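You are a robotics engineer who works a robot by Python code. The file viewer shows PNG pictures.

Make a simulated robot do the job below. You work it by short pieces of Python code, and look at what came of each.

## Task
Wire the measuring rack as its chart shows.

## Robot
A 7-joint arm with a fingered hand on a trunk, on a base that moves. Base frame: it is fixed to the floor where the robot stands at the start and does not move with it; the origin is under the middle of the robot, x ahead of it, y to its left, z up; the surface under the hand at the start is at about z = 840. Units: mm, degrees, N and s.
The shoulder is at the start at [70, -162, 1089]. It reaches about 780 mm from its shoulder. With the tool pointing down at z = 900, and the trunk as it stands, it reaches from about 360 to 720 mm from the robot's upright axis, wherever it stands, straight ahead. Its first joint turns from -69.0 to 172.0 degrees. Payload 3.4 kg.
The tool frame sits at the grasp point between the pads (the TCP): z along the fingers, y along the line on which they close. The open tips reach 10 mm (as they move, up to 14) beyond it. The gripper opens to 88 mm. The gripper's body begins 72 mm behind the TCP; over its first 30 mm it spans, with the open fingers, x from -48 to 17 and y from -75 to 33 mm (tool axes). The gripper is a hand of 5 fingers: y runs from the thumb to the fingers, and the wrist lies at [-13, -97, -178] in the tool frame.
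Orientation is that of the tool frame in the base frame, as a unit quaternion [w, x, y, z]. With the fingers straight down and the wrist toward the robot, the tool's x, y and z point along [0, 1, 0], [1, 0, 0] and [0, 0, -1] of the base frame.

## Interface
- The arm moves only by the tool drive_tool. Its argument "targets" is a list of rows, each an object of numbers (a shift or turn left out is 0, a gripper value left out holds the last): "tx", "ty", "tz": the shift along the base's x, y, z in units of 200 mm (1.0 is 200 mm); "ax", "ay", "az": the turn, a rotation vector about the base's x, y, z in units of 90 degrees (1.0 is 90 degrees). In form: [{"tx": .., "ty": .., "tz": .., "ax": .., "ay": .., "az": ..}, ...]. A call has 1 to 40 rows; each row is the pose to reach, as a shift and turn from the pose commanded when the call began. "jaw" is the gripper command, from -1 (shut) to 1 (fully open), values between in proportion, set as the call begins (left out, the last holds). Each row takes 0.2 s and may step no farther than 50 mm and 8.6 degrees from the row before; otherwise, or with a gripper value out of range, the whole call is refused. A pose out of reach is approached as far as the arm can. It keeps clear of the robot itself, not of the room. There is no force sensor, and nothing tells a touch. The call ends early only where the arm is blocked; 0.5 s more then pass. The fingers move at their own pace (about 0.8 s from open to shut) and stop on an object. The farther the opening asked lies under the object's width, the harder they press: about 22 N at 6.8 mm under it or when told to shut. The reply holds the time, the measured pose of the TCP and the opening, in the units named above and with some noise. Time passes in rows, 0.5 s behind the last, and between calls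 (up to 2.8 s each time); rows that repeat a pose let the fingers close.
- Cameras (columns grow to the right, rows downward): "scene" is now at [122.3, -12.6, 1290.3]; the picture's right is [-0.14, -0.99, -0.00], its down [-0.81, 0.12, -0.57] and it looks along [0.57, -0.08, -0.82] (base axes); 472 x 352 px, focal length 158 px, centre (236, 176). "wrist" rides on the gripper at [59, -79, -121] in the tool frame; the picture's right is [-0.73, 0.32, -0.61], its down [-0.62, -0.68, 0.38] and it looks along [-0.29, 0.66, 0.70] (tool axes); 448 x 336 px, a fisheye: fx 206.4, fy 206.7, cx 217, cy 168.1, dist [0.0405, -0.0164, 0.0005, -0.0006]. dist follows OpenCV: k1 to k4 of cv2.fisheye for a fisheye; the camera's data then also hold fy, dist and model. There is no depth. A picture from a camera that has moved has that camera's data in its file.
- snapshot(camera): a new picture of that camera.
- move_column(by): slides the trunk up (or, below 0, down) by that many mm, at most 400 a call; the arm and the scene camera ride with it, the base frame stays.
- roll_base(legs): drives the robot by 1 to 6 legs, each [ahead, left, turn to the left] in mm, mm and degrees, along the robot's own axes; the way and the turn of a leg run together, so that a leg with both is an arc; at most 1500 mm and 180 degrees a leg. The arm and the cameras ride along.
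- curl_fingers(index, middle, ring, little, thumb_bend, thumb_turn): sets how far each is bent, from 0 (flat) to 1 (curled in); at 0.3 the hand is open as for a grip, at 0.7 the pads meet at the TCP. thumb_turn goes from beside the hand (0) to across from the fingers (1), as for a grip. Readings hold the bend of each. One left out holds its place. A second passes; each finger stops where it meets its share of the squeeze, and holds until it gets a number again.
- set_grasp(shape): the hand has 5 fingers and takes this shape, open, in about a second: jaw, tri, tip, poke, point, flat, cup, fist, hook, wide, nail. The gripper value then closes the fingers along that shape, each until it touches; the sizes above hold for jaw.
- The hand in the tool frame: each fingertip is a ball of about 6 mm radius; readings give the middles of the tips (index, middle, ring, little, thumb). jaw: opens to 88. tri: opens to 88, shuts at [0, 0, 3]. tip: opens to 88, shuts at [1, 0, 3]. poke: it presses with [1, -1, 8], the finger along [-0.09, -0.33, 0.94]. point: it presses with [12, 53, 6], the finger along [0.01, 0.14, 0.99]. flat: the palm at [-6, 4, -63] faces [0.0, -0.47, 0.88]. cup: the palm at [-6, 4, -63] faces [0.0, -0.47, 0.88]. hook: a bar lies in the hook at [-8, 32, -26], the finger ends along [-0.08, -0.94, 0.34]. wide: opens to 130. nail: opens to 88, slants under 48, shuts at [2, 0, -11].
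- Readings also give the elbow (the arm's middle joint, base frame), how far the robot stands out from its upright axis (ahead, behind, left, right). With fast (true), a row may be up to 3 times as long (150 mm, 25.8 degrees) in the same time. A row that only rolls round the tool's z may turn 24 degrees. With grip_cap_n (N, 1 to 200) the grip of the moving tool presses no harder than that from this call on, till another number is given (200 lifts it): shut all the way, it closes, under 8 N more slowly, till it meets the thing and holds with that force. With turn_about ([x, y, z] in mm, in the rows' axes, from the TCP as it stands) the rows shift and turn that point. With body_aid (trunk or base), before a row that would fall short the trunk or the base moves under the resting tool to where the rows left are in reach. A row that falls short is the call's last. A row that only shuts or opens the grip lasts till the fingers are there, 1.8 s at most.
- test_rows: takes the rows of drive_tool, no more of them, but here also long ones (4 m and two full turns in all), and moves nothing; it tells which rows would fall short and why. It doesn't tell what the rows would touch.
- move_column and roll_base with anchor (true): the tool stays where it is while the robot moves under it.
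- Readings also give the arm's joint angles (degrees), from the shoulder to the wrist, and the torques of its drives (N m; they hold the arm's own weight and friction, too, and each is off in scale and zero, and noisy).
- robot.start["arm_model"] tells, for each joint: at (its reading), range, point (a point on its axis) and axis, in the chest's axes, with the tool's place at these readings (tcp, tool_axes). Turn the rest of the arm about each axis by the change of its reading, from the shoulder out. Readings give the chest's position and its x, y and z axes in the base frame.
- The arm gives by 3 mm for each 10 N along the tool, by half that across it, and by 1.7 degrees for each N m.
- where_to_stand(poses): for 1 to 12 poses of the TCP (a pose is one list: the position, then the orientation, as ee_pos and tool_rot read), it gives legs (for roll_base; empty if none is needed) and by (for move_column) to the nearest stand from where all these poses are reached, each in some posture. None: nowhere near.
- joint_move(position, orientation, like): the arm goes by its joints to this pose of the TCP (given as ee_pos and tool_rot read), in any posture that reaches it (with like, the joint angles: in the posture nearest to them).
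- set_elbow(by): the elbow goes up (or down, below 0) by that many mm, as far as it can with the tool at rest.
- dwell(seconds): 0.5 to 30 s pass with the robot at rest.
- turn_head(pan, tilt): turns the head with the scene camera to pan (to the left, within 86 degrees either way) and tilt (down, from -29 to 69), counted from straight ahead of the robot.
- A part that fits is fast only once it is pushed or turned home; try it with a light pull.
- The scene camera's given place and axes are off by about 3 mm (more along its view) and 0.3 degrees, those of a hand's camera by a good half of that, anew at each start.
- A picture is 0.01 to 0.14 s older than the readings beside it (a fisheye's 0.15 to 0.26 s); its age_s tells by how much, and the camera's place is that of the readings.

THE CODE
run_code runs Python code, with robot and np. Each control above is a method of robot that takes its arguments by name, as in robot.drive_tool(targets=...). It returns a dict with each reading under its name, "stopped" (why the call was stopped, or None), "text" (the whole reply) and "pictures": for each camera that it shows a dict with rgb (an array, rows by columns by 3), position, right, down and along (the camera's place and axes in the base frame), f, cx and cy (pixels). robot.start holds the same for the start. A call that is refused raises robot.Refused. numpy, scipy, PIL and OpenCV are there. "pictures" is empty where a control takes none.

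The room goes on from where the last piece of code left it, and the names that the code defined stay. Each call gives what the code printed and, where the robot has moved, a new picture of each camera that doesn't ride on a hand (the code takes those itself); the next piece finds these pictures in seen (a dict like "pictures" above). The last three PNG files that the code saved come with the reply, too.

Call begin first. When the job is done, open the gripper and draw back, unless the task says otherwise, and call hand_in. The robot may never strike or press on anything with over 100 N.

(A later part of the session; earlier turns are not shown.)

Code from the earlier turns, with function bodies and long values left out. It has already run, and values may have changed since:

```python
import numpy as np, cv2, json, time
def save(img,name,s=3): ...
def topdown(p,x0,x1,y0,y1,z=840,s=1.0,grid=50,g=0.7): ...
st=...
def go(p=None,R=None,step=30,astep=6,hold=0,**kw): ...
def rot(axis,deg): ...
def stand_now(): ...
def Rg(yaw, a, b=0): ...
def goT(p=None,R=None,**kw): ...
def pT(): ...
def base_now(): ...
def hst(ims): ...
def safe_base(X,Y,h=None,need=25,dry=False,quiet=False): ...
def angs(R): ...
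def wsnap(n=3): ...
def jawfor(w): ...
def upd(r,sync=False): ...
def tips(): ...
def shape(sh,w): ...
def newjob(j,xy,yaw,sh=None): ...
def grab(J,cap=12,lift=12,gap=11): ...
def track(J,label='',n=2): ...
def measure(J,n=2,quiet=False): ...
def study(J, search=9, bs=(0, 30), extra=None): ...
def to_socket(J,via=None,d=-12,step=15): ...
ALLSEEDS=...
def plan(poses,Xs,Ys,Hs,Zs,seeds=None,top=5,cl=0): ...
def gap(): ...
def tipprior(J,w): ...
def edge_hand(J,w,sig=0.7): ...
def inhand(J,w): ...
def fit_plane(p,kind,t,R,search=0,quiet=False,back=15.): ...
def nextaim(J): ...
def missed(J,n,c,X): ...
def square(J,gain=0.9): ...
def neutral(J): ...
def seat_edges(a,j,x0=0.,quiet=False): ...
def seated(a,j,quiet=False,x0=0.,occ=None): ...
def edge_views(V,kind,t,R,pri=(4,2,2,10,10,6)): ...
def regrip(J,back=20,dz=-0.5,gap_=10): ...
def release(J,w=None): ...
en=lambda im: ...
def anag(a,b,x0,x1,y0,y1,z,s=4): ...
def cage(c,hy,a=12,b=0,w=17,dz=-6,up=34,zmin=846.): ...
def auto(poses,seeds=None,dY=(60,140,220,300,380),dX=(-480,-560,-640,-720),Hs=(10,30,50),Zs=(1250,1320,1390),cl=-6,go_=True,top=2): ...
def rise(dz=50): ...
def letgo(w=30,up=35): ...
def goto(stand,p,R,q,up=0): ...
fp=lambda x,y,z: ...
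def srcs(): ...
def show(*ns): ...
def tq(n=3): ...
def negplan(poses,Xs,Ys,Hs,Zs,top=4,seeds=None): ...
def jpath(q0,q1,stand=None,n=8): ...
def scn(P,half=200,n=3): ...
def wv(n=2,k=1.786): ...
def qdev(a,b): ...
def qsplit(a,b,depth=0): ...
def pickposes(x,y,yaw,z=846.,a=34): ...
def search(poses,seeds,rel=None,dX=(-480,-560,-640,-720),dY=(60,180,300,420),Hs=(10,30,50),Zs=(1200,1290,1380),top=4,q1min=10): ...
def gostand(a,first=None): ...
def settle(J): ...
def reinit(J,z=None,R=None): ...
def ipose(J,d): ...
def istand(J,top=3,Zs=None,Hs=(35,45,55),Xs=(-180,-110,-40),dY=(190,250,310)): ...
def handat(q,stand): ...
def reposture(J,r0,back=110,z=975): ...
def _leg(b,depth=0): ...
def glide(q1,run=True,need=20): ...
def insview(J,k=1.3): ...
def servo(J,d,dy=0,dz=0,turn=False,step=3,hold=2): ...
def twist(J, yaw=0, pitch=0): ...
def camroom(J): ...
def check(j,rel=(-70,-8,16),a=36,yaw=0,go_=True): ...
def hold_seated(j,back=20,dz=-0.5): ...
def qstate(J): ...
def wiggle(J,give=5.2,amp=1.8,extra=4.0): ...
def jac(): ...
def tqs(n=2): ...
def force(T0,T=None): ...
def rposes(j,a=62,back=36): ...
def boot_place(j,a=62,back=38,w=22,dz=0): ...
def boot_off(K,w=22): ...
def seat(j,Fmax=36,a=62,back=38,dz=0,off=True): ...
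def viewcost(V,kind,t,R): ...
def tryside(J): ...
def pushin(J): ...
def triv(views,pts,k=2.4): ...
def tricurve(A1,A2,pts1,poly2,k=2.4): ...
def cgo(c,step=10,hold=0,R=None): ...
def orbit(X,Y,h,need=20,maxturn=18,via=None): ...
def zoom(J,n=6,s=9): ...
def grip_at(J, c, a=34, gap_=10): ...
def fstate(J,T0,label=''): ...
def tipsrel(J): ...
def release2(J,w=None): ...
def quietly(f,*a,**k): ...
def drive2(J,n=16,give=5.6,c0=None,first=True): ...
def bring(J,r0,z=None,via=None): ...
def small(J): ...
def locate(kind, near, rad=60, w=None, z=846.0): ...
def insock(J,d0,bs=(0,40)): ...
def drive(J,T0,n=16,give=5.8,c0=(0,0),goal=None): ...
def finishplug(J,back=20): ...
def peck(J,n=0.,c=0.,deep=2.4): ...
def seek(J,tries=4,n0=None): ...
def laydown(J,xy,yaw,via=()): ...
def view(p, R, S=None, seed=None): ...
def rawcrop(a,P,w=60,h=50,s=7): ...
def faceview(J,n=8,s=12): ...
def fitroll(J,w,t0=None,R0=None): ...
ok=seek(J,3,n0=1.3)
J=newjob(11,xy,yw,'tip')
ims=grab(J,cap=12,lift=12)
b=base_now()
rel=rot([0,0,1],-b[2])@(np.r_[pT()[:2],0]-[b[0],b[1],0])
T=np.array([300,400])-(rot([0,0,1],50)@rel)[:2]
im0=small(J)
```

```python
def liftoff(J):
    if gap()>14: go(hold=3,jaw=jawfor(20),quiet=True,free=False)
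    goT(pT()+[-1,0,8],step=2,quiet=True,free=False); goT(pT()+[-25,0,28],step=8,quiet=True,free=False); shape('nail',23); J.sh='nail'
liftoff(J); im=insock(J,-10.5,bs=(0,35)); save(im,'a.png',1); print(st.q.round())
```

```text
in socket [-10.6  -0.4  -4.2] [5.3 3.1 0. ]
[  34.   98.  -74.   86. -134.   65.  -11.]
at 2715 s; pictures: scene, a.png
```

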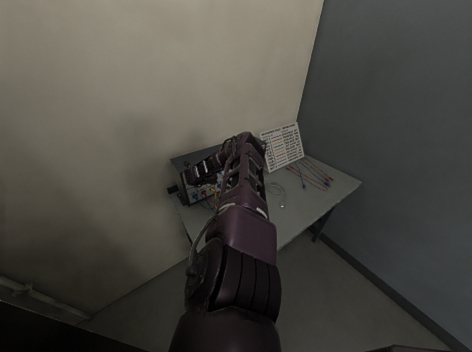

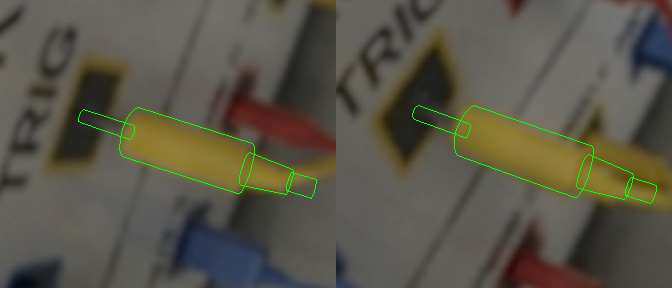

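```python
SRC=srcs()
show('finishplug')
show('insock')
```

```text
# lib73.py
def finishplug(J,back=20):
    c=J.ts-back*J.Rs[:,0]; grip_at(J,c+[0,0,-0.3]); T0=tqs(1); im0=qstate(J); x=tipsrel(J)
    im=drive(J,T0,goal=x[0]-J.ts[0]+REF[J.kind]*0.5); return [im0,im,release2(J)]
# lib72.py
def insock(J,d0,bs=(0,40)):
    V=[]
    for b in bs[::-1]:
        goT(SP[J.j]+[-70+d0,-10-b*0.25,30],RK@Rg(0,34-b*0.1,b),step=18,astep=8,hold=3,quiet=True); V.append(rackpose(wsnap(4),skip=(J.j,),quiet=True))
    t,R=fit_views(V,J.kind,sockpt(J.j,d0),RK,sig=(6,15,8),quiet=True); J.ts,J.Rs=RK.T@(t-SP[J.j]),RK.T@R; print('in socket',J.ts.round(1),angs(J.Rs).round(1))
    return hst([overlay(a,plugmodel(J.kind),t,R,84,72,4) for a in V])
at 2715 s; pictures: none, as the robot has not moved
```

```python
show('grip_at'); show('drive'); show('release2'); show('qstate'); show('tipsrel')
```

```text
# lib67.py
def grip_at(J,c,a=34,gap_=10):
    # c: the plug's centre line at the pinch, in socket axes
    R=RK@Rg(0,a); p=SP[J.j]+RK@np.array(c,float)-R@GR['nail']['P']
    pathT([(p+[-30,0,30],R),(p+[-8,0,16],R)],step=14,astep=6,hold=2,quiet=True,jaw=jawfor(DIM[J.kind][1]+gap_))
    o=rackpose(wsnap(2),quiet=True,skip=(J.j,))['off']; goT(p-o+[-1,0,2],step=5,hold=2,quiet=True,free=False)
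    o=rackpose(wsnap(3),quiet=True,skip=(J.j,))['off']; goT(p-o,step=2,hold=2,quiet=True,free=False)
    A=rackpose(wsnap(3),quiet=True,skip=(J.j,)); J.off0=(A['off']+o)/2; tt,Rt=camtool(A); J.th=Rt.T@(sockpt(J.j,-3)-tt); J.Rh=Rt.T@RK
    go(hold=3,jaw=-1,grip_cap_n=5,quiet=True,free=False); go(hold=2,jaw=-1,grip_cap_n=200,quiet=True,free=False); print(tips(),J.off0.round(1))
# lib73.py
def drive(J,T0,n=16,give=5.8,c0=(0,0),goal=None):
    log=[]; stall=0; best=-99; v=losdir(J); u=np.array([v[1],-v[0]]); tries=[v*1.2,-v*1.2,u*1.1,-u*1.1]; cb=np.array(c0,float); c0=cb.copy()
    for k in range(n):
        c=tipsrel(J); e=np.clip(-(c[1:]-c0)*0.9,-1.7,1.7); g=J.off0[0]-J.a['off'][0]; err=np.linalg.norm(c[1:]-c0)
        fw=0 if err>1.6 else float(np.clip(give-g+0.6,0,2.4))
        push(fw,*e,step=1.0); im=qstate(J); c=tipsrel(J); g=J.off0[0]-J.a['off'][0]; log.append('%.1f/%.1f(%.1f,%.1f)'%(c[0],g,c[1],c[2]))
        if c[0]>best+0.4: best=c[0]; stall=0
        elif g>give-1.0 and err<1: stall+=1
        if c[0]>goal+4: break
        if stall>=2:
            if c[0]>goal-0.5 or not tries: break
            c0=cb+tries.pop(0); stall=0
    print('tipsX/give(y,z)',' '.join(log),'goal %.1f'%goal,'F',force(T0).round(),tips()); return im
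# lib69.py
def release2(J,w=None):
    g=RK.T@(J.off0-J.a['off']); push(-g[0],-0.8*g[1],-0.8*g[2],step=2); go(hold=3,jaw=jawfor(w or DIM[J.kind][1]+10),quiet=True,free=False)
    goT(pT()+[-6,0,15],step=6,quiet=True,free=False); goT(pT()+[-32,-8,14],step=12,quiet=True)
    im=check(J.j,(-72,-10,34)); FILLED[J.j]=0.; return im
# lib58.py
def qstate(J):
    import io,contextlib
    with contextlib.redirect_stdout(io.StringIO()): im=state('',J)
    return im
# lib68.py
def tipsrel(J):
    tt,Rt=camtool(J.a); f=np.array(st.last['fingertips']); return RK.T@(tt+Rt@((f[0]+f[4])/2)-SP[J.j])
at 2715 s; pictures: none, as the robot has not moved
```

```python
a=wsnap(4)
save(a['rgb'] if isinstance(a,dict) else a.rgb,'w.png',2)
print(J.j,J.ts,angs(J.Rs))
```

```text
11 [-10.57  -0.36  -4.21] [5.28 3.09 0.  ]
at 2715 s; pictures: w.png
```

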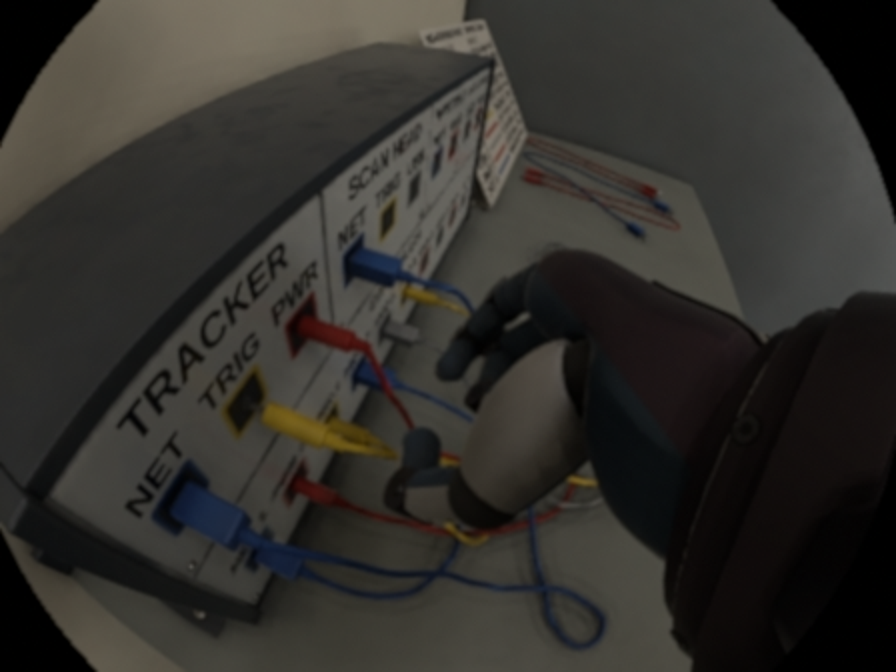

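```python
ims=finishplug(J)
save(hst(ims),'a.png',1)
```

```text
ix [3.3, 4.7, -9.8] th [0.4, -13.3, -12.2] d 18.4 w 3.2 [-0.9 -0.3  0.3]
tipsX/give(y,z) -31.2/0.2(-1.4,-5.4) -31.6/0.7(-0.6,-3.6) -30.9/0.5(0.5,-1.7) -30.7/0.1(0.9,0.1) -29.7/1.2(-0.8,-0.0) -27.0/0.6(0.6,2.1) -25.8/-0.3(-0.3,0.4) -25.0/1.3(-0.3,-0.6) -25.1/2.9(-0.2,0.4) -24.5/4.8(-1.0,0.0) -22.8/4.6(-0.4,-0.2) -21.3/4.8(0.1,0.3) -18.3/3.6(-0.0,0.5) -17.2/5.1(0.9,0.3) -16.9/6.2(0.8,0.4) -15.6/5.2(0.2,0.2) goal -20.6 F [19. -0. -4.] ix [3.3, 4.7, -9.8] th [-0.8, -13.3, -12.3] d 18.6 w 2.6
TR TRIG depth,across,turn [2.53 1.34 1.52] n 0 off [ 0.   0.2 -0. ]
at 2743 s; pictures: scene, a.png
```

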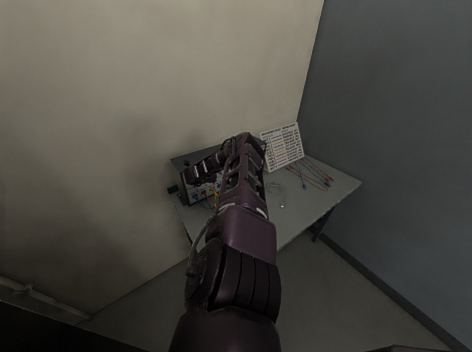

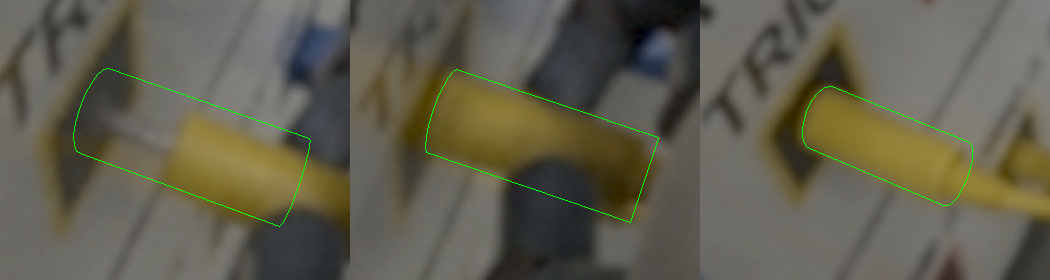

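```python
show('seat'); show('rposes'); show('check'); show('istand'); show('gostand')
```

```text
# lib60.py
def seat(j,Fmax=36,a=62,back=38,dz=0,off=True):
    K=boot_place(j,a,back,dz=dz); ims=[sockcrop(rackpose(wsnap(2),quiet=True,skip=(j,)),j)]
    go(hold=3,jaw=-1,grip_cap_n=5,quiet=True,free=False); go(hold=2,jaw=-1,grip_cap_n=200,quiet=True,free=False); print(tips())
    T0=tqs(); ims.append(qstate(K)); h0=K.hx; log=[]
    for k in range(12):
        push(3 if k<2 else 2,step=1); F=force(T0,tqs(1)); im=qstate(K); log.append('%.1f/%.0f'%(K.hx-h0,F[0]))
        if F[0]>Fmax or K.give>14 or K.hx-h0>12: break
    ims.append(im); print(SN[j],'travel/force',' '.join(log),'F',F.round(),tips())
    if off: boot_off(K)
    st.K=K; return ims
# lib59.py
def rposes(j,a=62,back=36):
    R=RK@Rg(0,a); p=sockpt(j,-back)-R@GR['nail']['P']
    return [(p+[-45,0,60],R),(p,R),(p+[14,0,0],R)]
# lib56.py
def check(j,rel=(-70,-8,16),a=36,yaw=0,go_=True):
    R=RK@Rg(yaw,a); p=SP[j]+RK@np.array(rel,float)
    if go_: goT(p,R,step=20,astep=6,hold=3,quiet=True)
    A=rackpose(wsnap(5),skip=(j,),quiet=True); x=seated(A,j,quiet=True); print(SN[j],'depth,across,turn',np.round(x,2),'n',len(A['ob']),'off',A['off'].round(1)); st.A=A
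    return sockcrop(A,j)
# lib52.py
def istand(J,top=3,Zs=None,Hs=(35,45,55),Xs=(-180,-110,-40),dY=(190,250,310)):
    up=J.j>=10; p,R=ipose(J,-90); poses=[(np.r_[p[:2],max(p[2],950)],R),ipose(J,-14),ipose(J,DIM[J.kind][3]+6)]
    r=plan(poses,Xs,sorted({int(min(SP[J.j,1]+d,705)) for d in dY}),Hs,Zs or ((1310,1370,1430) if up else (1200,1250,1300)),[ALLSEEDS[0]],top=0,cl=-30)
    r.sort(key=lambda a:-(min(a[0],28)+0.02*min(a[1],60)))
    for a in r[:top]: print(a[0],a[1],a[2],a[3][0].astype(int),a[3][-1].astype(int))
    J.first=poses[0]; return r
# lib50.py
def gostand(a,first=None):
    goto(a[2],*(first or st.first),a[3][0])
at 2743 s; pictures: none, as the robot has not moved
```

```python
ims=[check(11,(-85,-25,40),a=34,yaw=10),check(10,(-85,-35,40),a=34,yaw=10)]
save(hst(ims),'a.png',1)
show('plan'); print(baseT() if 'baseT' in globals() else None)
```

```text
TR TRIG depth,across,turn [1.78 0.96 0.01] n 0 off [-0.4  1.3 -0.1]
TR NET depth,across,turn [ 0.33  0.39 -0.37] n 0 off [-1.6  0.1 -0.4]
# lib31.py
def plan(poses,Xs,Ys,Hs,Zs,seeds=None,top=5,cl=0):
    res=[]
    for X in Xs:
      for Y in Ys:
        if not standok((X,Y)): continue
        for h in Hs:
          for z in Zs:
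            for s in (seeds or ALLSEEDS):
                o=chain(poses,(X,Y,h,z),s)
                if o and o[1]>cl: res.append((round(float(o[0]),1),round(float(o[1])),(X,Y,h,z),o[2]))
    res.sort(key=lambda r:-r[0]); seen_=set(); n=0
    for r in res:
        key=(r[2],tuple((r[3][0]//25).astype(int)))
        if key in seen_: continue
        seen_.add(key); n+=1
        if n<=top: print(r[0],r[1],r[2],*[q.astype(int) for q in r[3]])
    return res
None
at 2745 s; pictures: scene, a.png
```

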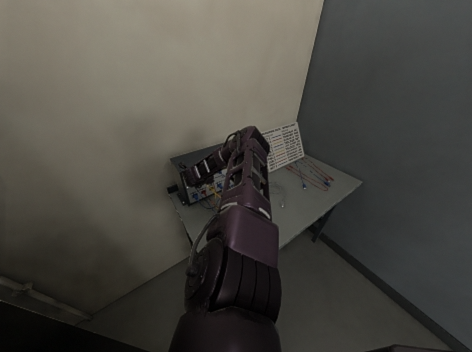

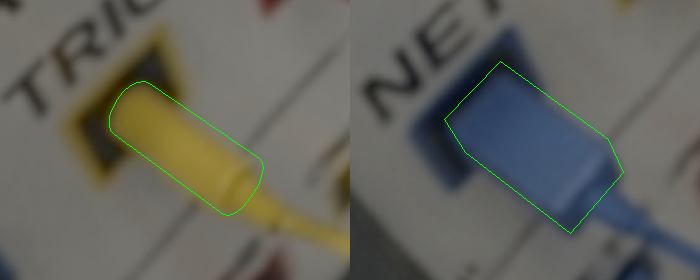

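```python
show('rackpose'); show('goto'); show('search'); show('pickposes')
```

```text
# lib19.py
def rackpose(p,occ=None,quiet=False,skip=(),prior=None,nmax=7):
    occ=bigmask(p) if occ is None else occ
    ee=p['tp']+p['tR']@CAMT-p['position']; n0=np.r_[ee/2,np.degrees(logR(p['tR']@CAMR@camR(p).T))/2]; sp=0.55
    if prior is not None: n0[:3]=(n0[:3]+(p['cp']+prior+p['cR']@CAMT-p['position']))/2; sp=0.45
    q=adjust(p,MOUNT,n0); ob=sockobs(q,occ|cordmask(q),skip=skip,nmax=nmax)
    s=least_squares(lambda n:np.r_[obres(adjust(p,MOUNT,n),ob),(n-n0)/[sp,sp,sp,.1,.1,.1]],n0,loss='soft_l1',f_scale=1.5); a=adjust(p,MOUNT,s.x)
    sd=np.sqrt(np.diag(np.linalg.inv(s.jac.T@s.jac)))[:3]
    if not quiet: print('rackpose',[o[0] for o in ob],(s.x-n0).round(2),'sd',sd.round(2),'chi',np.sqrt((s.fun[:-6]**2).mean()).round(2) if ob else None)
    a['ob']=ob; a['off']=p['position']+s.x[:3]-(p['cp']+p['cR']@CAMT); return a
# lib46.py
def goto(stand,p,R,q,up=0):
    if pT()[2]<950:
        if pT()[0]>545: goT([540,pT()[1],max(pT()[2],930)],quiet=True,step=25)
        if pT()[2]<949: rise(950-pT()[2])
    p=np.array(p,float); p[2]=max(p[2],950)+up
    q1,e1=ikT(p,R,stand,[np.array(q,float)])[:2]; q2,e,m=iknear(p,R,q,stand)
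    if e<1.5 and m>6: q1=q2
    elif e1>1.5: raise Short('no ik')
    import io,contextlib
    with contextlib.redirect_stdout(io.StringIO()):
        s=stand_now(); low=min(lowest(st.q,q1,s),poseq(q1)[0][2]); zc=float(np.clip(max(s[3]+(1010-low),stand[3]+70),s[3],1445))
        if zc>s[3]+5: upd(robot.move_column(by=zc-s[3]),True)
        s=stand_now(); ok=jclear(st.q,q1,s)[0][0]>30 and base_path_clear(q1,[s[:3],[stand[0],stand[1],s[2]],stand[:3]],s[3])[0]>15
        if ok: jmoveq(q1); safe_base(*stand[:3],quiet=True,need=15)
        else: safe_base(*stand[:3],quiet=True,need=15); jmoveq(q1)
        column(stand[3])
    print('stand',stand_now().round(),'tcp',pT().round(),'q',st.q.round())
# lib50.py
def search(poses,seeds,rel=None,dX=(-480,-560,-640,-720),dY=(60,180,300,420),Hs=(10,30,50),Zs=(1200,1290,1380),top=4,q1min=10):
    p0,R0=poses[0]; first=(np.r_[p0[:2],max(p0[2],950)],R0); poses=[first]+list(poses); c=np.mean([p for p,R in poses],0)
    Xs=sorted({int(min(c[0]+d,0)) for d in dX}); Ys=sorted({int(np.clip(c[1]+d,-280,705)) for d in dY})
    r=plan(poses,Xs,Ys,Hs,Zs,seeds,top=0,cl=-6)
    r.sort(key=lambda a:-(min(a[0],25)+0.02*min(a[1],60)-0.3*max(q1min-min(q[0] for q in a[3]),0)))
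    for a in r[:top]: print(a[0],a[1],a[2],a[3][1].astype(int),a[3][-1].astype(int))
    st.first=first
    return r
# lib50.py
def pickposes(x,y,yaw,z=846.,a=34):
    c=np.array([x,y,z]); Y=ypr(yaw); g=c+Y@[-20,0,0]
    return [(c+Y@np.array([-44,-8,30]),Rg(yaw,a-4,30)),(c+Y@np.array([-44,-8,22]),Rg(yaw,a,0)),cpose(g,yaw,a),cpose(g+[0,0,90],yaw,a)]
at 2745 s; pictures: none, as the robot has not moved
```

```python
print(stand_now().round(),st.q.round())
seed=[25,112,-77,85,-150,52,20]
for j in (10,11):
    r=plan(rposes(j),(-220,-186,-145),(690,705),(50,55,62),(1180,1215,1250),[seed],top=3,cl=-30)
    print()
show('boot_place'); show('boot_off')
```

```text
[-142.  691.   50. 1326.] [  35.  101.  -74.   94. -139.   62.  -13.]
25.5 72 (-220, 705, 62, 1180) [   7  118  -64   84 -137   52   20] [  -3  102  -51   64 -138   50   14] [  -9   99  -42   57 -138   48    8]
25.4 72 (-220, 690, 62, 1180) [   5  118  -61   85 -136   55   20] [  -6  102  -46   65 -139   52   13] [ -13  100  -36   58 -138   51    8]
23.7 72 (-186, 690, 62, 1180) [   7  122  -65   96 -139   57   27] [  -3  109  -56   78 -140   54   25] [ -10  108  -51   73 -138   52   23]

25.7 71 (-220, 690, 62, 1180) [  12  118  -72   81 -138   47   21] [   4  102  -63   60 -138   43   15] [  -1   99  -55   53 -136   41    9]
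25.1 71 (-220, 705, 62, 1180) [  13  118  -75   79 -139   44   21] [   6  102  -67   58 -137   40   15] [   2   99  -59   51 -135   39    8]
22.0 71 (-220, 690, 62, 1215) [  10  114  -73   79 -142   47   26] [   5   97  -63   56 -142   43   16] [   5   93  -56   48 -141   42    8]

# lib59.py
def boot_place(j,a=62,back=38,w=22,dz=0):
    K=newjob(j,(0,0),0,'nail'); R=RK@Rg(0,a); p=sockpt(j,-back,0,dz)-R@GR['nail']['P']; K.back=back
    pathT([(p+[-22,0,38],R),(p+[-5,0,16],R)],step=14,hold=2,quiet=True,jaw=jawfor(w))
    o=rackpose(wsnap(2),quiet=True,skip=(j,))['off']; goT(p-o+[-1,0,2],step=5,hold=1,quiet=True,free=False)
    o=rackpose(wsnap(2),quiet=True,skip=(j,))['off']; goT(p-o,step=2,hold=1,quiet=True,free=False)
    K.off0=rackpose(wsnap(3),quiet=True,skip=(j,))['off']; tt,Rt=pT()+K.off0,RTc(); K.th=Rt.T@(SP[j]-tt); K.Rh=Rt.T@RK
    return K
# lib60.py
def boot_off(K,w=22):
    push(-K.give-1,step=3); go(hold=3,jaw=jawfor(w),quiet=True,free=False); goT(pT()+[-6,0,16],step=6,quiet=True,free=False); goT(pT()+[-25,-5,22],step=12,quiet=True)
at 2745 s; pictures: none, as the robot has not moved
```

```python
for f in ('view','scn','wv','topdown','locate','study','settle','newjob'): show(f)
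```

```text
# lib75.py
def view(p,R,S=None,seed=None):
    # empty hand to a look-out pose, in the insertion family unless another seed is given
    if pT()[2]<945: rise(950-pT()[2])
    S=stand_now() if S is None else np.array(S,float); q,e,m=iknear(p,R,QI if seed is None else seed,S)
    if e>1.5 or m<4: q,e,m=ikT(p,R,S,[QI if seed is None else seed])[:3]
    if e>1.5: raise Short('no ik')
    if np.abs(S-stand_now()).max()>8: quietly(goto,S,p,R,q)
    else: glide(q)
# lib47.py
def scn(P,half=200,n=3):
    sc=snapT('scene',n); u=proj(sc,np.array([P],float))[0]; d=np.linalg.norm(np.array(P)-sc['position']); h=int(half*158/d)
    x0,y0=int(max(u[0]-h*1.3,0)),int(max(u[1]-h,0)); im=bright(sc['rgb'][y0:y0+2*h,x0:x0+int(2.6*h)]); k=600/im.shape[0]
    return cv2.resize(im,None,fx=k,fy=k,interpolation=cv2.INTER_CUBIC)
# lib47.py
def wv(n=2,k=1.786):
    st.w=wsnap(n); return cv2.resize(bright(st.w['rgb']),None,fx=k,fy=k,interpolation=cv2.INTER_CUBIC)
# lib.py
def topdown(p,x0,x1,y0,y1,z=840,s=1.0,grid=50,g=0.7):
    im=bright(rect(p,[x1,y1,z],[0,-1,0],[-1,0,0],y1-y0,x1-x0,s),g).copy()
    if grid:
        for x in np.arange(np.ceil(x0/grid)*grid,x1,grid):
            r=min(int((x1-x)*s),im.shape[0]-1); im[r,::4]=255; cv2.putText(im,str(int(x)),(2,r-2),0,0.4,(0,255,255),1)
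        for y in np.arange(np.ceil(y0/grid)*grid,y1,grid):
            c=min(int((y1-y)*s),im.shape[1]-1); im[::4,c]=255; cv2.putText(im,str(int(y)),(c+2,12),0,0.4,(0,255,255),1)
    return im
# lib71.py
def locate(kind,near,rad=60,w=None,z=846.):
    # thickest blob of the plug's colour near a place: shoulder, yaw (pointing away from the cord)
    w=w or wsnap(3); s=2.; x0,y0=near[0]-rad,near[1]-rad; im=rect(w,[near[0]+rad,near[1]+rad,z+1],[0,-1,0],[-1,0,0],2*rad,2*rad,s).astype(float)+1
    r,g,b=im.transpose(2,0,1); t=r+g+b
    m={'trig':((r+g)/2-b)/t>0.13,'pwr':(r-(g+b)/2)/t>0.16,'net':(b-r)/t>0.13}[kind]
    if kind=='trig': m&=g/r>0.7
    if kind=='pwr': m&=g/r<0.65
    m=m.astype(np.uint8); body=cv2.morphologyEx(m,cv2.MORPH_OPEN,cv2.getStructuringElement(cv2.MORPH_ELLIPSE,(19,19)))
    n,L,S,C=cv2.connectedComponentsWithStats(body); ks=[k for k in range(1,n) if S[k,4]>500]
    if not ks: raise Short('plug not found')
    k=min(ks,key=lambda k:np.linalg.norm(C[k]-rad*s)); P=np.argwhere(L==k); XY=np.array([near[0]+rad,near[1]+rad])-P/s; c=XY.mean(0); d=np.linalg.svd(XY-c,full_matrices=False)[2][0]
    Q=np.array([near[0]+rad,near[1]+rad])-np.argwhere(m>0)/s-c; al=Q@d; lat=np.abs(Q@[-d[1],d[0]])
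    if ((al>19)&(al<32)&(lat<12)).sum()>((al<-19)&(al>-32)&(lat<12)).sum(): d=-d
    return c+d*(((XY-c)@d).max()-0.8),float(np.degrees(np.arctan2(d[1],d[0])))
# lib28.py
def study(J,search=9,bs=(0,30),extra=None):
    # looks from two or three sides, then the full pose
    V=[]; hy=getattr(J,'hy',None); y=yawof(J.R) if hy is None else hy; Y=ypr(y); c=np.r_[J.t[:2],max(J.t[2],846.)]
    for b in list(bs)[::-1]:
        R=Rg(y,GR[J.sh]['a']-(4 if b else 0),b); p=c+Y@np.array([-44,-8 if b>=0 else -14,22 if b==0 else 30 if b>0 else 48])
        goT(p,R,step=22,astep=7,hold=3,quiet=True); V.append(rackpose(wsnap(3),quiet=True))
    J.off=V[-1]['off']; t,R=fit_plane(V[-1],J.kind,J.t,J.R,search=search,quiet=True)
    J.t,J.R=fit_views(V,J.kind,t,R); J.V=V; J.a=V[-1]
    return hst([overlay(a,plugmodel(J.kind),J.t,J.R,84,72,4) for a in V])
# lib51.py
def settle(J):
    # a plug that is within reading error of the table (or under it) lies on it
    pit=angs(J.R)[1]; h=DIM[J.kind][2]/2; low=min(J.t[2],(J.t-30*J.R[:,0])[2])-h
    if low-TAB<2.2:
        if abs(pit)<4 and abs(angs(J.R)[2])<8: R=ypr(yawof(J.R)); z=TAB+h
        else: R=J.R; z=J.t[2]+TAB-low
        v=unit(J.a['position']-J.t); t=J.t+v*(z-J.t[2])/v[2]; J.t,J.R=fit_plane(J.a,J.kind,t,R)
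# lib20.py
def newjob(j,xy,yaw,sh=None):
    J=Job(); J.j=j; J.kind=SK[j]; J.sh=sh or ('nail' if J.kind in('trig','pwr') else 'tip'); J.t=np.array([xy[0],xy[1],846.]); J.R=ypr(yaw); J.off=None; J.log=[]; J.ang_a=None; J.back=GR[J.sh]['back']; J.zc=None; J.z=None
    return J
at 2745 s; pictures: none, as the robot has not moved
```

```python
for f in ('grab','bring','to_socket','servo','measure','seek','liftoff'): show(f)
```

```text
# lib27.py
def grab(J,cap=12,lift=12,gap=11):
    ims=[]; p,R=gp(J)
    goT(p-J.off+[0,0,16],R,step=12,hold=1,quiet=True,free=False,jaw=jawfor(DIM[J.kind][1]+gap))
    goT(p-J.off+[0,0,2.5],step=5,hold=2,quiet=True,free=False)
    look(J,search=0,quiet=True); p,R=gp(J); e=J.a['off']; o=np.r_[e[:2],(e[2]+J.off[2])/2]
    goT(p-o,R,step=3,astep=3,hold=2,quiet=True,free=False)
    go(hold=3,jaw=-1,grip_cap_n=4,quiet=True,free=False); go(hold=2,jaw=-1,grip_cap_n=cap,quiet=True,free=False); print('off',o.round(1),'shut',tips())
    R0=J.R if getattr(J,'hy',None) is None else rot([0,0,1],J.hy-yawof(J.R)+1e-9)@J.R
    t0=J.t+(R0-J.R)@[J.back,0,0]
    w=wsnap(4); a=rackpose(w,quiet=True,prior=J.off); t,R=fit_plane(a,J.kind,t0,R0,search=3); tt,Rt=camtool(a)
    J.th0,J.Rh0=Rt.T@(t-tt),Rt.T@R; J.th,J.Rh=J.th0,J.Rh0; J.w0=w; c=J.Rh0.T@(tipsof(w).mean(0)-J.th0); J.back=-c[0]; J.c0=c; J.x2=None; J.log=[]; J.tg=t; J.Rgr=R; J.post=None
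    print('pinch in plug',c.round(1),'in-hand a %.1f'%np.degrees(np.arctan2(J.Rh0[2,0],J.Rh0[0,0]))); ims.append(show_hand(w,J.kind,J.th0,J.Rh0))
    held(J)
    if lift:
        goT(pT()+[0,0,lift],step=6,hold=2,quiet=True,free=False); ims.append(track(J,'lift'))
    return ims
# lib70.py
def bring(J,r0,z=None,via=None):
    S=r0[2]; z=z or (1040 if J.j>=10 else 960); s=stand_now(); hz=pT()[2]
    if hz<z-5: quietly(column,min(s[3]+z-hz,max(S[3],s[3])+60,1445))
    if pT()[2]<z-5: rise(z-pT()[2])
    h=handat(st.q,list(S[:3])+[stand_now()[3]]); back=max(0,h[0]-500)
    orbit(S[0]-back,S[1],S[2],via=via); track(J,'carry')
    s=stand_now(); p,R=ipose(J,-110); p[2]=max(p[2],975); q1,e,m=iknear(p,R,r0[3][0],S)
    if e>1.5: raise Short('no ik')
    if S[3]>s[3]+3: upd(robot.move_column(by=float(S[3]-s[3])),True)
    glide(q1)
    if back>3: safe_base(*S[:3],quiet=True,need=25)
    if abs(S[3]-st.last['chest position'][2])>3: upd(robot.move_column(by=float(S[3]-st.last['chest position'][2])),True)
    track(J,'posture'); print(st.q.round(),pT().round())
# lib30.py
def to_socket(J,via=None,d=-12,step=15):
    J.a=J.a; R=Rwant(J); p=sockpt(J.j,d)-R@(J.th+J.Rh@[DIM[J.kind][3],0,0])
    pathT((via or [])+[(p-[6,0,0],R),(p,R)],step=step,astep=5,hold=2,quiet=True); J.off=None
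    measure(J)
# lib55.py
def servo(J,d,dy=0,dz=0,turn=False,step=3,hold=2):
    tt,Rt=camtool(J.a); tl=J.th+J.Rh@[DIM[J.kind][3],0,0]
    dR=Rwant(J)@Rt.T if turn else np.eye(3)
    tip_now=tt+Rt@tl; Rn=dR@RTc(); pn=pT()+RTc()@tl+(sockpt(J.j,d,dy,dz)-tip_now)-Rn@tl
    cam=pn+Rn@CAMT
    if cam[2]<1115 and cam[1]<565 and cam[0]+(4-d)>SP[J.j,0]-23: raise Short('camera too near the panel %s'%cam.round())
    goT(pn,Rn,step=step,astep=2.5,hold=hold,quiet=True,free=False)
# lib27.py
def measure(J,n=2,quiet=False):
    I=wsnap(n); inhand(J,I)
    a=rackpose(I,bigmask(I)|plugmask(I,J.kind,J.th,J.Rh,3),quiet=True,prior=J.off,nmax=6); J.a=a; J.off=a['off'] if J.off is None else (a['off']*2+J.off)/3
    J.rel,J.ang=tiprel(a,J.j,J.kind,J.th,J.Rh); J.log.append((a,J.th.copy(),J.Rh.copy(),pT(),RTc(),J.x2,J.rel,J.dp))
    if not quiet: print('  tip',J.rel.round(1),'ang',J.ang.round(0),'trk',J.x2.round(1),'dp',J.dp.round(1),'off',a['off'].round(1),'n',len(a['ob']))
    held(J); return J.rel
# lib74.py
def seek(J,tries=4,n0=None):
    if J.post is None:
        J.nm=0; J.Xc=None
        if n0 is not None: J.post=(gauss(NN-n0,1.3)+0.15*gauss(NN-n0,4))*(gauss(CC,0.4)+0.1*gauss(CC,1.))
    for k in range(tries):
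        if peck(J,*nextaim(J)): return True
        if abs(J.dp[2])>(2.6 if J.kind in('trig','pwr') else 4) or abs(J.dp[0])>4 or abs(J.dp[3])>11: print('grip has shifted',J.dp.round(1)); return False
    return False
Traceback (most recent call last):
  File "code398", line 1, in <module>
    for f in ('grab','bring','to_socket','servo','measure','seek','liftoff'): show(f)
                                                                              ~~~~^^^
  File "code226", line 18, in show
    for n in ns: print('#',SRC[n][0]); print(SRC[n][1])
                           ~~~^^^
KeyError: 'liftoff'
at 2745 s; pictures: none, as the robot has not moved
```

```python
print('liftoff' in globals())
goT(pT()+[-60,0,30],step=20,quiet=True)
r=search(pickposes(574,-230,0),[ALLSEEDS[0]],dX=(-620,-700,-760),dY=(220,280,340),Hs=(40,50),Zs=(1200,1260,1320),top=3)
S=r[0][2]
view(np.array([400,-200,1040.]),Rg(0,45,0),S=(S[0]-60,S[1],S[2],1340))
im=wv(3); save(im,'a.png',1); save(topdown(st.w,170,720,-480,130,843,1.4,50),'b.png',1)
```

```text
True
20.4 42 (-158, 103, 40, 1200) [ 44  92 -86  60 -84  33 -59] [  48   89  -77   71 -137   61  -30]
18.4 42 (-158, 43, 40, 1260) [  41   84  -86   63 -100   31  -39] [  57   79  -92   70 -140   63  -18]
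17.0 42 (-158, 43, 50, 1200) [ 38 101 -93  71 -85  25 -44] [  28   98  -69   79 -131   59  -16]
at 2755 s; pictures: scene, a.png, b.png
```

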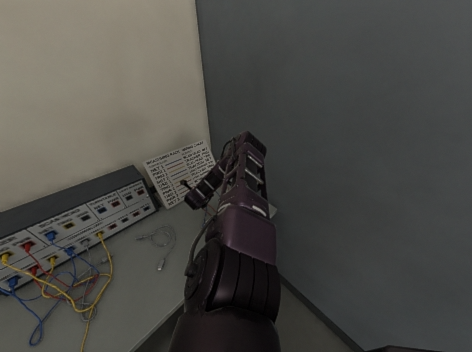

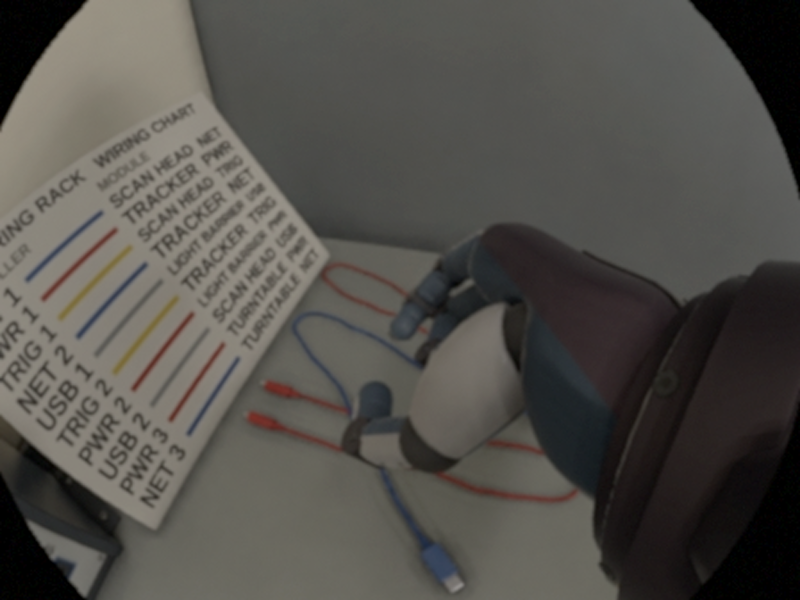

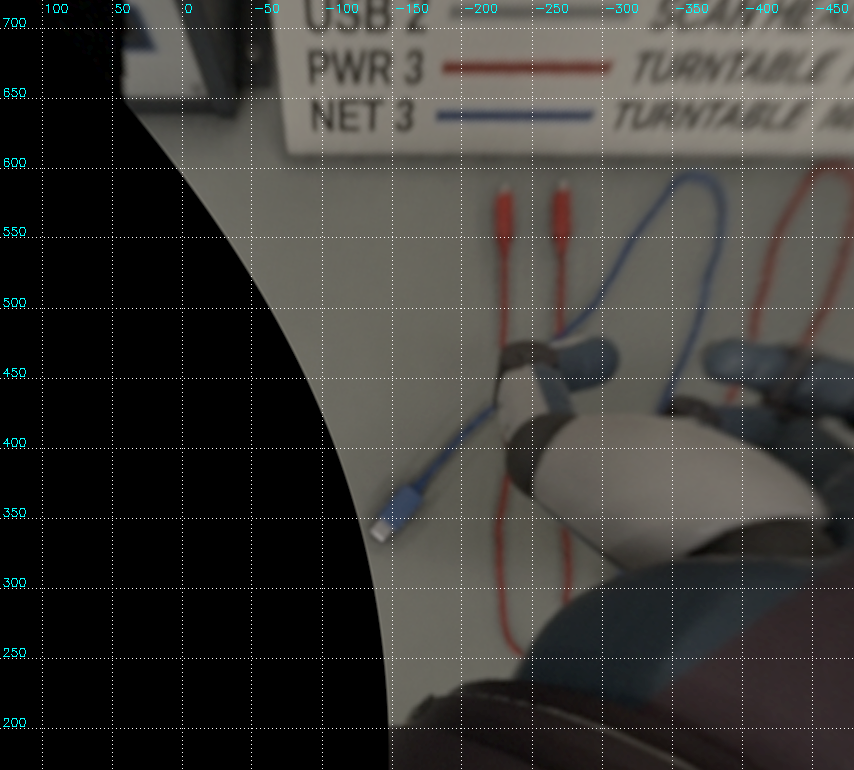

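```python
xy,yw=locate('pwr',(568,-230),rad=30,w=st.w); print(xy,yw)
r=search(pickposes(xy[0],xy[1],0),[ALLSEEDS[0]],dX=(-700,-740,-780),dY=(280,340,400),Hs=(35,42,50),Zs=(1170,1200,1240),top=3)
gostand(r[0])
J=newjob(6,xy,0,'tip'); J.hy=None
im=study(J,8); settle(J); print(J.t.round(1),angs(J.R).round(1))
save(im,'a.png',1); save(wv(2),'b.png',1)
```

```text
[ 579.22 -228.93] -0.7254790659371729
23.6 42 (-153, 164, 42, 1170) [ 48  94 -95  46 -57  35 -87] [  37   96  -71   65 -127   50  -37]
22.9 42 (-153, 164, 35, 1170) [ 50  88 -81  47 -78  42 -77] [  56   87  -77   64 -135   58  -43]
22.5 42 (-153, 104, 42, 1200) [ 43  94 -88  60 -79  31 -61] [  42   91  -74   72 -135   59  -28]
stand [-150.  158.   42. 1169.] tcp [ 537. -244.  946.] q [ 51. 102. -82.  53. -73.  47. -79.]
views [ 575.1 -231.   848.3] [0.3 1.4 0. ] pinch z 847.8
fit pwr [ 575.6 -232.2  846.2] [-0.6  0.   0. ] rms 4.1
[ 575.6 -232.2  846.2] [-0.6  0.   0. ]
at 2766 s; pictures: scene, a.png, b.png
```

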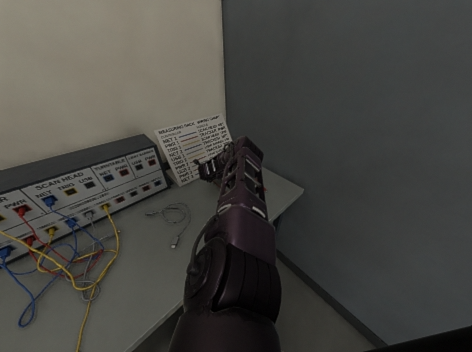

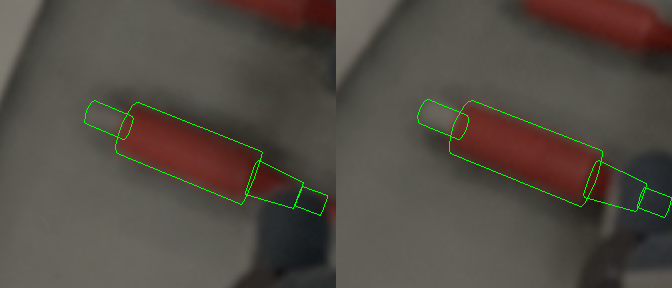

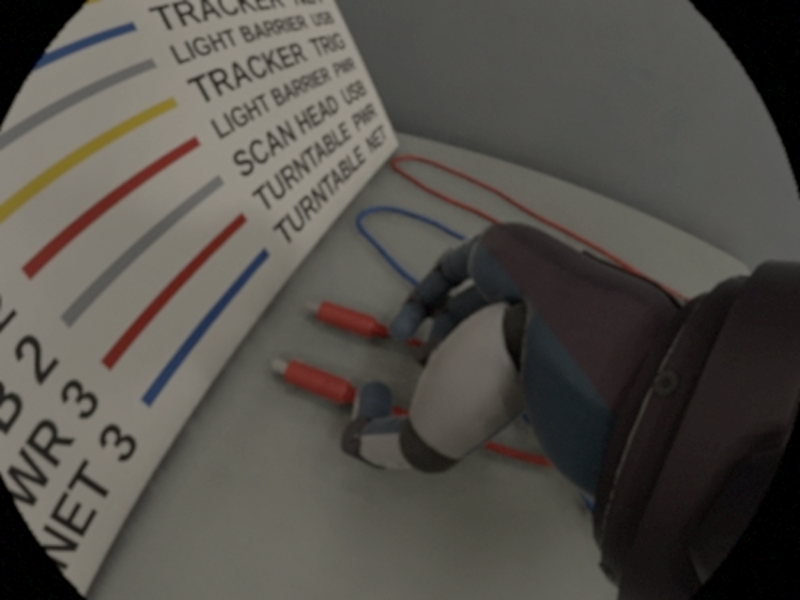

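```python
import re
print([k for k,v in SRC.items() if 'set_grasp' in v[1]])
for k,v in SRC.items():
    if 'set_grasp' in v[1]: print(v[1][:600])
show('peck'); show('nextaim')
import inspect
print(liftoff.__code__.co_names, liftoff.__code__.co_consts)
```

```text
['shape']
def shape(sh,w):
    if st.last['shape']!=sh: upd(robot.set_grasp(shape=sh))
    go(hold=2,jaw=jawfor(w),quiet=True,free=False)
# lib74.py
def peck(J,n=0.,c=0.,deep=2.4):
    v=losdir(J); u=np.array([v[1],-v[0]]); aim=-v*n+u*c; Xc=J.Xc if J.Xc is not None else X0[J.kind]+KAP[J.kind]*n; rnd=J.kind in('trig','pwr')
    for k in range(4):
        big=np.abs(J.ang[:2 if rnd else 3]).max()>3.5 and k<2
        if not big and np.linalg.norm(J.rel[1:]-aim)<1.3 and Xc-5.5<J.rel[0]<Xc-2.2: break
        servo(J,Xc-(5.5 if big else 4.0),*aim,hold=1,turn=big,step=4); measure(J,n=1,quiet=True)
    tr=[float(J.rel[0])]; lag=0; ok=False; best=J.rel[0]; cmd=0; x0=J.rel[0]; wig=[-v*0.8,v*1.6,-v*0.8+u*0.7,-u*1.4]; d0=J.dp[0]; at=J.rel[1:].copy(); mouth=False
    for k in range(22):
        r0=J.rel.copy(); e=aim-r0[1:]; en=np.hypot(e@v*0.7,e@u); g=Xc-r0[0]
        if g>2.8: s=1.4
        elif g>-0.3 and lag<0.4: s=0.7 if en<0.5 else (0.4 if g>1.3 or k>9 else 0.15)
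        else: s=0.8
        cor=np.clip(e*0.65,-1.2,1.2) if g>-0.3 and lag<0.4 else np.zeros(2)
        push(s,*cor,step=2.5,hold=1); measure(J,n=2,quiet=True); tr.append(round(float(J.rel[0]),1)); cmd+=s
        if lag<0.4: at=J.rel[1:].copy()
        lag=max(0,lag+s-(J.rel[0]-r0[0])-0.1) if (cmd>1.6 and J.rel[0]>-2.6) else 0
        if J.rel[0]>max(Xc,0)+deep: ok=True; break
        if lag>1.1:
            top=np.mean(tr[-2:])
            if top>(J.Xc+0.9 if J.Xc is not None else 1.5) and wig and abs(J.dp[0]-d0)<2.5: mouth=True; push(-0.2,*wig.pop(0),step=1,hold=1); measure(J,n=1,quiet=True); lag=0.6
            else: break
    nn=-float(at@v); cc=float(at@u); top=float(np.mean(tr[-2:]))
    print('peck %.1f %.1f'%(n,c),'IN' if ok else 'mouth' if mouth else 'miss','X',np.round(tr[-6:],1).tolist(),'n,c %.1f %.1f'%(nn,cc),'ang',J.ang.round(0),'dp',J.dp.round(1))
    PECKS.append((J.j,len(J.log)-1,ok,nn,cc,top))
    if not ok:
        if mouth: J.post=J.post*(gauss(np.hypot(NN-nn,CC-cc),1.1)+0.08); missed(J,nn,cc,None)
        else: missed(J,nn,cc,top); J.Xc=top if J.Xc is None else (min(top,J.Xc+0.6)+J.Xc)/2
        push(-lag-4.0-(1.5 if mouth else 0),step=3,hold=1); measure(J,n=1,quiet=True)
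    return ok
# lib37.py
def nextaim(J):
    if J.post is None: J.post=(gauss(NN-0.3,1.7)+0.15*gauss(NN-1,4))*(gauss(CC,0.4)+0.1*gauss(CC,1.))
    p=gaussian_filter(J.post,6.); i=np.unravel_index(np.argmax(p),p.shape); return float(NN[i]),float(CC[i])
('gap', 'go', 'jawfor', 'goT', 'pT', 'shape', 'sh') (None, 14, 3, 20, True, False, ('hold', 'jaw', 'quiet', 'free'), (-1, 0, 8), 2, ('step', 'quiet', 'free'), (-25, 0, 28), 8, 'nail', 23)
at 2766 s; pictures: none, as the robot has not moved
```

```python
goT(pT()+[-10,0,25],step=12,quiet=True); shape('tip',24)
im=study(J,4); settle(J); print(J.t.round(1),angs(J.R).round(1))
J.back=17; J.zc=847.2
ims=grab(J,cap=12,lift=12)
save(hst([im]+ims),'a.png',1)
```

```text
views [ 575.7 -231.   842.7] [ 0.4 -0.5  0. ] pinch z 842.8
fit pwr [ 574.3 -229.6  846.2] [0.1 0.  0. ] rms 4.0
[ 574.3 -229.6  846.2] [0.1 0.  0. ]
off [-0.7  0.9  0.3] shut ix [0.9, 9.1, 2.5] th [0.7, -10.7, 3.7] d 19.8 w 6.7
fit pwr [ 574.6 -230.7  846.2] [-0.3  0.   0. ] rms 6.0
pinch in plug [-16.3   0.3   2. ] in-hand a 34.0
lift trk [-0.2 -0.1 -0.9] dp [-0.2  0.2  0.2  0.6 -0.3] rms 5 ix [0.9, 9.1, 2.5] th [1.4, -10.5, 3.4] d 19.6 w 6.9
at 2780 s; pictures: scene, a.png
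```

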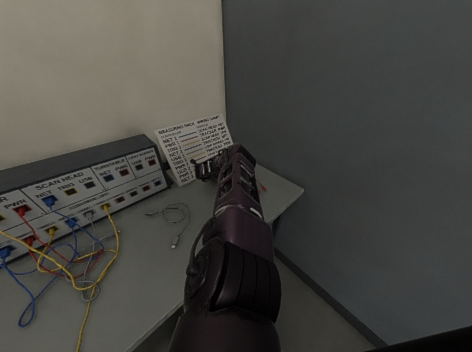

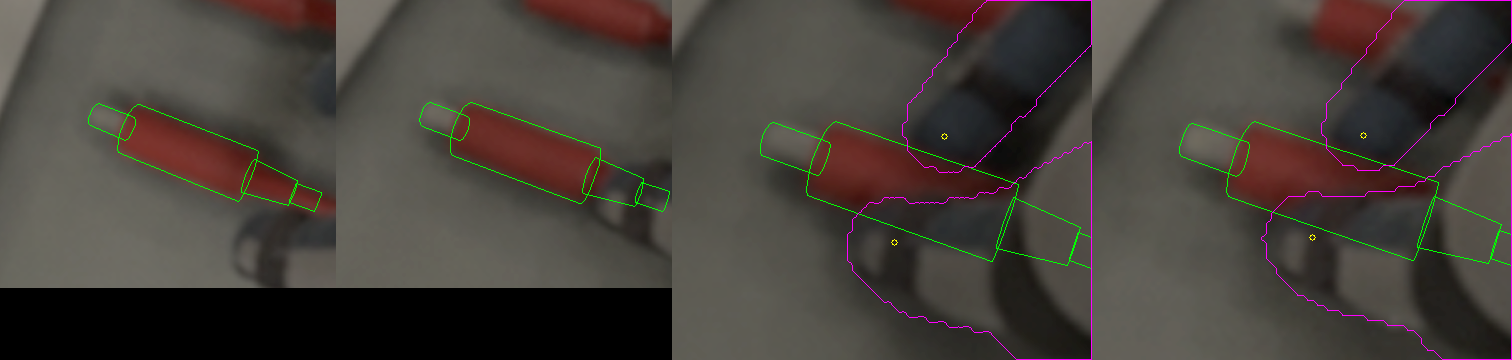

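```python
goT(pT()+[-25,10,25],step=8,quiet=True,free=False); track(J,'a')
goT(pT()+[-15,70,15],step=10,quiet=True,free=False); track(J,'b')
r=istand(J,Xs=(-150,-110),dY=(280,310),Hs=(48,55),Zs=(1170,1200),top=3)
save(scn((450,-200,840),260),'a.png',1); save(wv(2),'b.png',1)
```

```text
a trk [-0.3 -0.4  2.6] dp [-0.3  0.3 -0.1 -1.3  1.4] rms 5 ix [0.9, 9.1, 2.5] th [1.4, -10.5, 3.4] d 19.6 w 6.9
b trk [-0.1 -0.4  4.4] dp [-0.2  0.5  0.3 -2.   2.8] rms 7 ix [0.9, 9.1, 2.5] th [1.2, -11.2, 2.9] d 20.3 w 6.3
28.8 -1 (-110, 483, 55, 1200) [  35  118  -93  100 -134   50   -4] [  25   97  -81   63 -118   43  -25]
26.3 -1 (-150, 453, 55, 1200) [  35  112  -85   93 -128   55  -11] [  32   88  -73   48 -119   49  -38]
25.7 -1 (-110, 453, 55, 1200) [  34  117  -88  104 -133   55   -3] [  24   97  -75   67 -122   48  -22]
at 2784 s; pictures: scene, a.png, b.png
```

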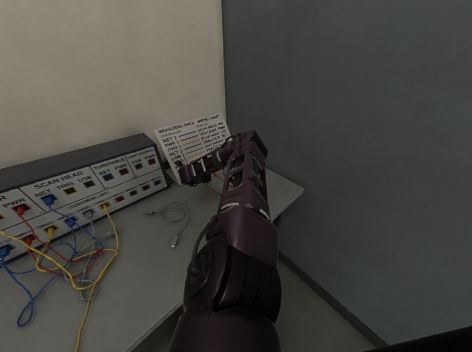

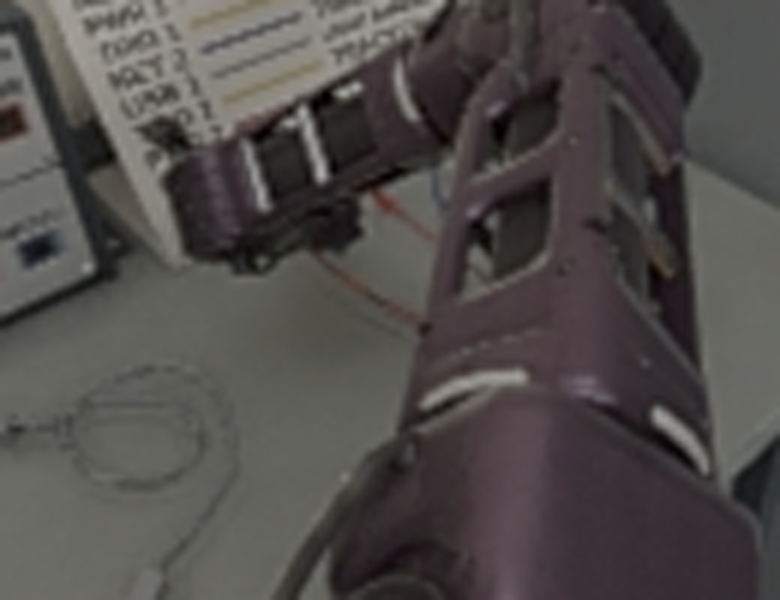

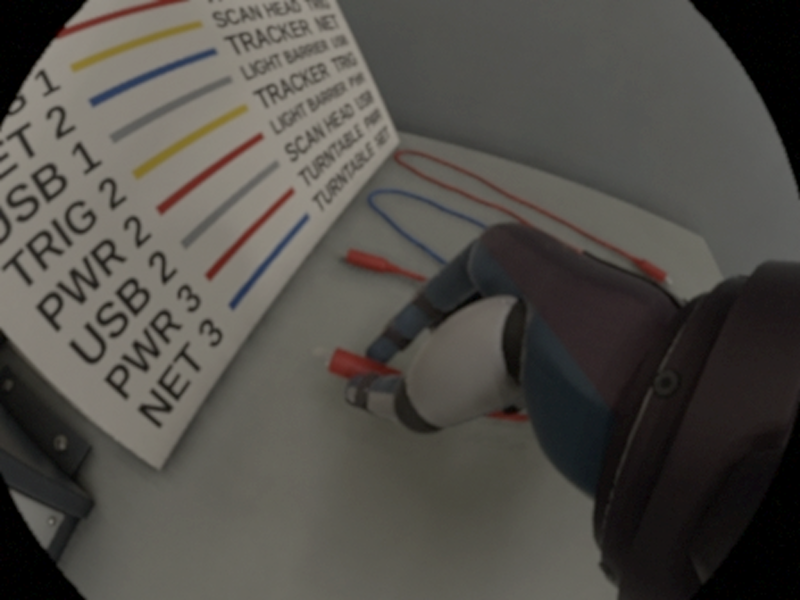

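```python
bring(J,r[0],z=940)
save(scn((450,-100,840),330),'a.png',1); save(wv(2),'b.png',1)
```

```text
carry trk [-0.6 -1.2  3.6] dp [-0.5  0.9 -0.6 -1.6  2.4] rms 4 ix [0.9, 9.1, 2.5] th [1.2, -11.2, 2.9] d 20.3 w 6.2
posture trk [-5.6  0.  -1.1] dp [-5.7  0.1  0.3  4.1  5.6] rms 3 ix [2.3, 2.0, 2.4] th [-2.0, -3.2, 1.7] d 6.8 w 0.1
Traceback (most recent call last):
  File "code404", line 1, in <module>
    bring(J,r[0],z=940)
    ~~~~~^^^^^^^^^^^^^^
Short: plug lost? ix [2.3, 2.0, 2.4] th [-2.0, -3.2, 1.7] d 6.8 w 0.1
at 2792 s; pictures: scene
```

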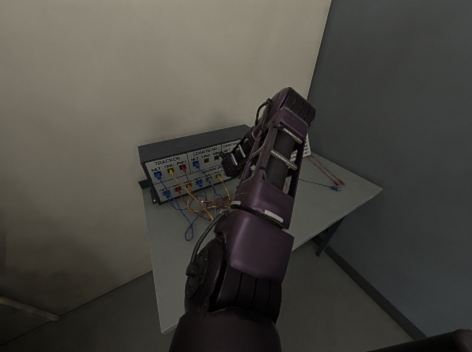

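```python
print(pT().round(),st.q.round())
go(hold=3,jaw=jawfor(24),quiet=True,free=False)
save(wv(3),'b.png',1)
view(np.array([400,120,1030.]),Rg(0,45,0))
im=wv(3); save(im,'a.png',1); save(topdown(st.w,200,680,-350,330,843,1.3,50),'c.png',1)
```

```text
[503. 174. 976.] [  34.  124.  -92.  107. -134.   51.   -3.]
Traceback (most recent call last):
  File "code405", line 4, in <module>
    view(np.array([400,120,1030.]),Rg(0,45,0))
    ~~~~^^^^^^^^^^^^^^^^^^^^^^^^^^^^^^^^^^^^^^
Short: no ik
at 2793 s; pictures: scene, b.png
```

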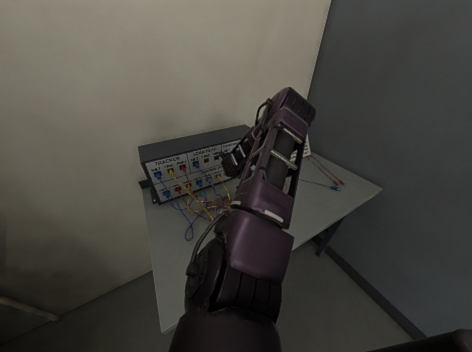

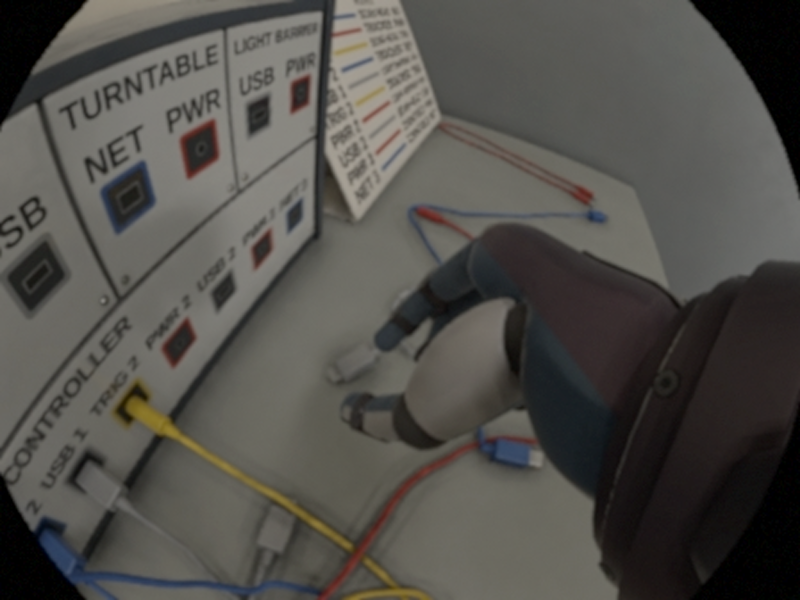

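```python
upd(robot.move_column(by=110.),True)
s=stand_now(); quietly(safe_base,s[0]-90,s[1]-60,s[2])
print(pT().round())
im=wv(3); save(im,'a.png',1); save(topdown(st.w,200,680,-350,400,843,1.3,50),'c.png',1)
save(scn((450,150,840),330),'b.png',1)
```

```text
[ 410.  112. 1086.]
at 2797 s; pictures: scene, a.png, c.png, b.png
```

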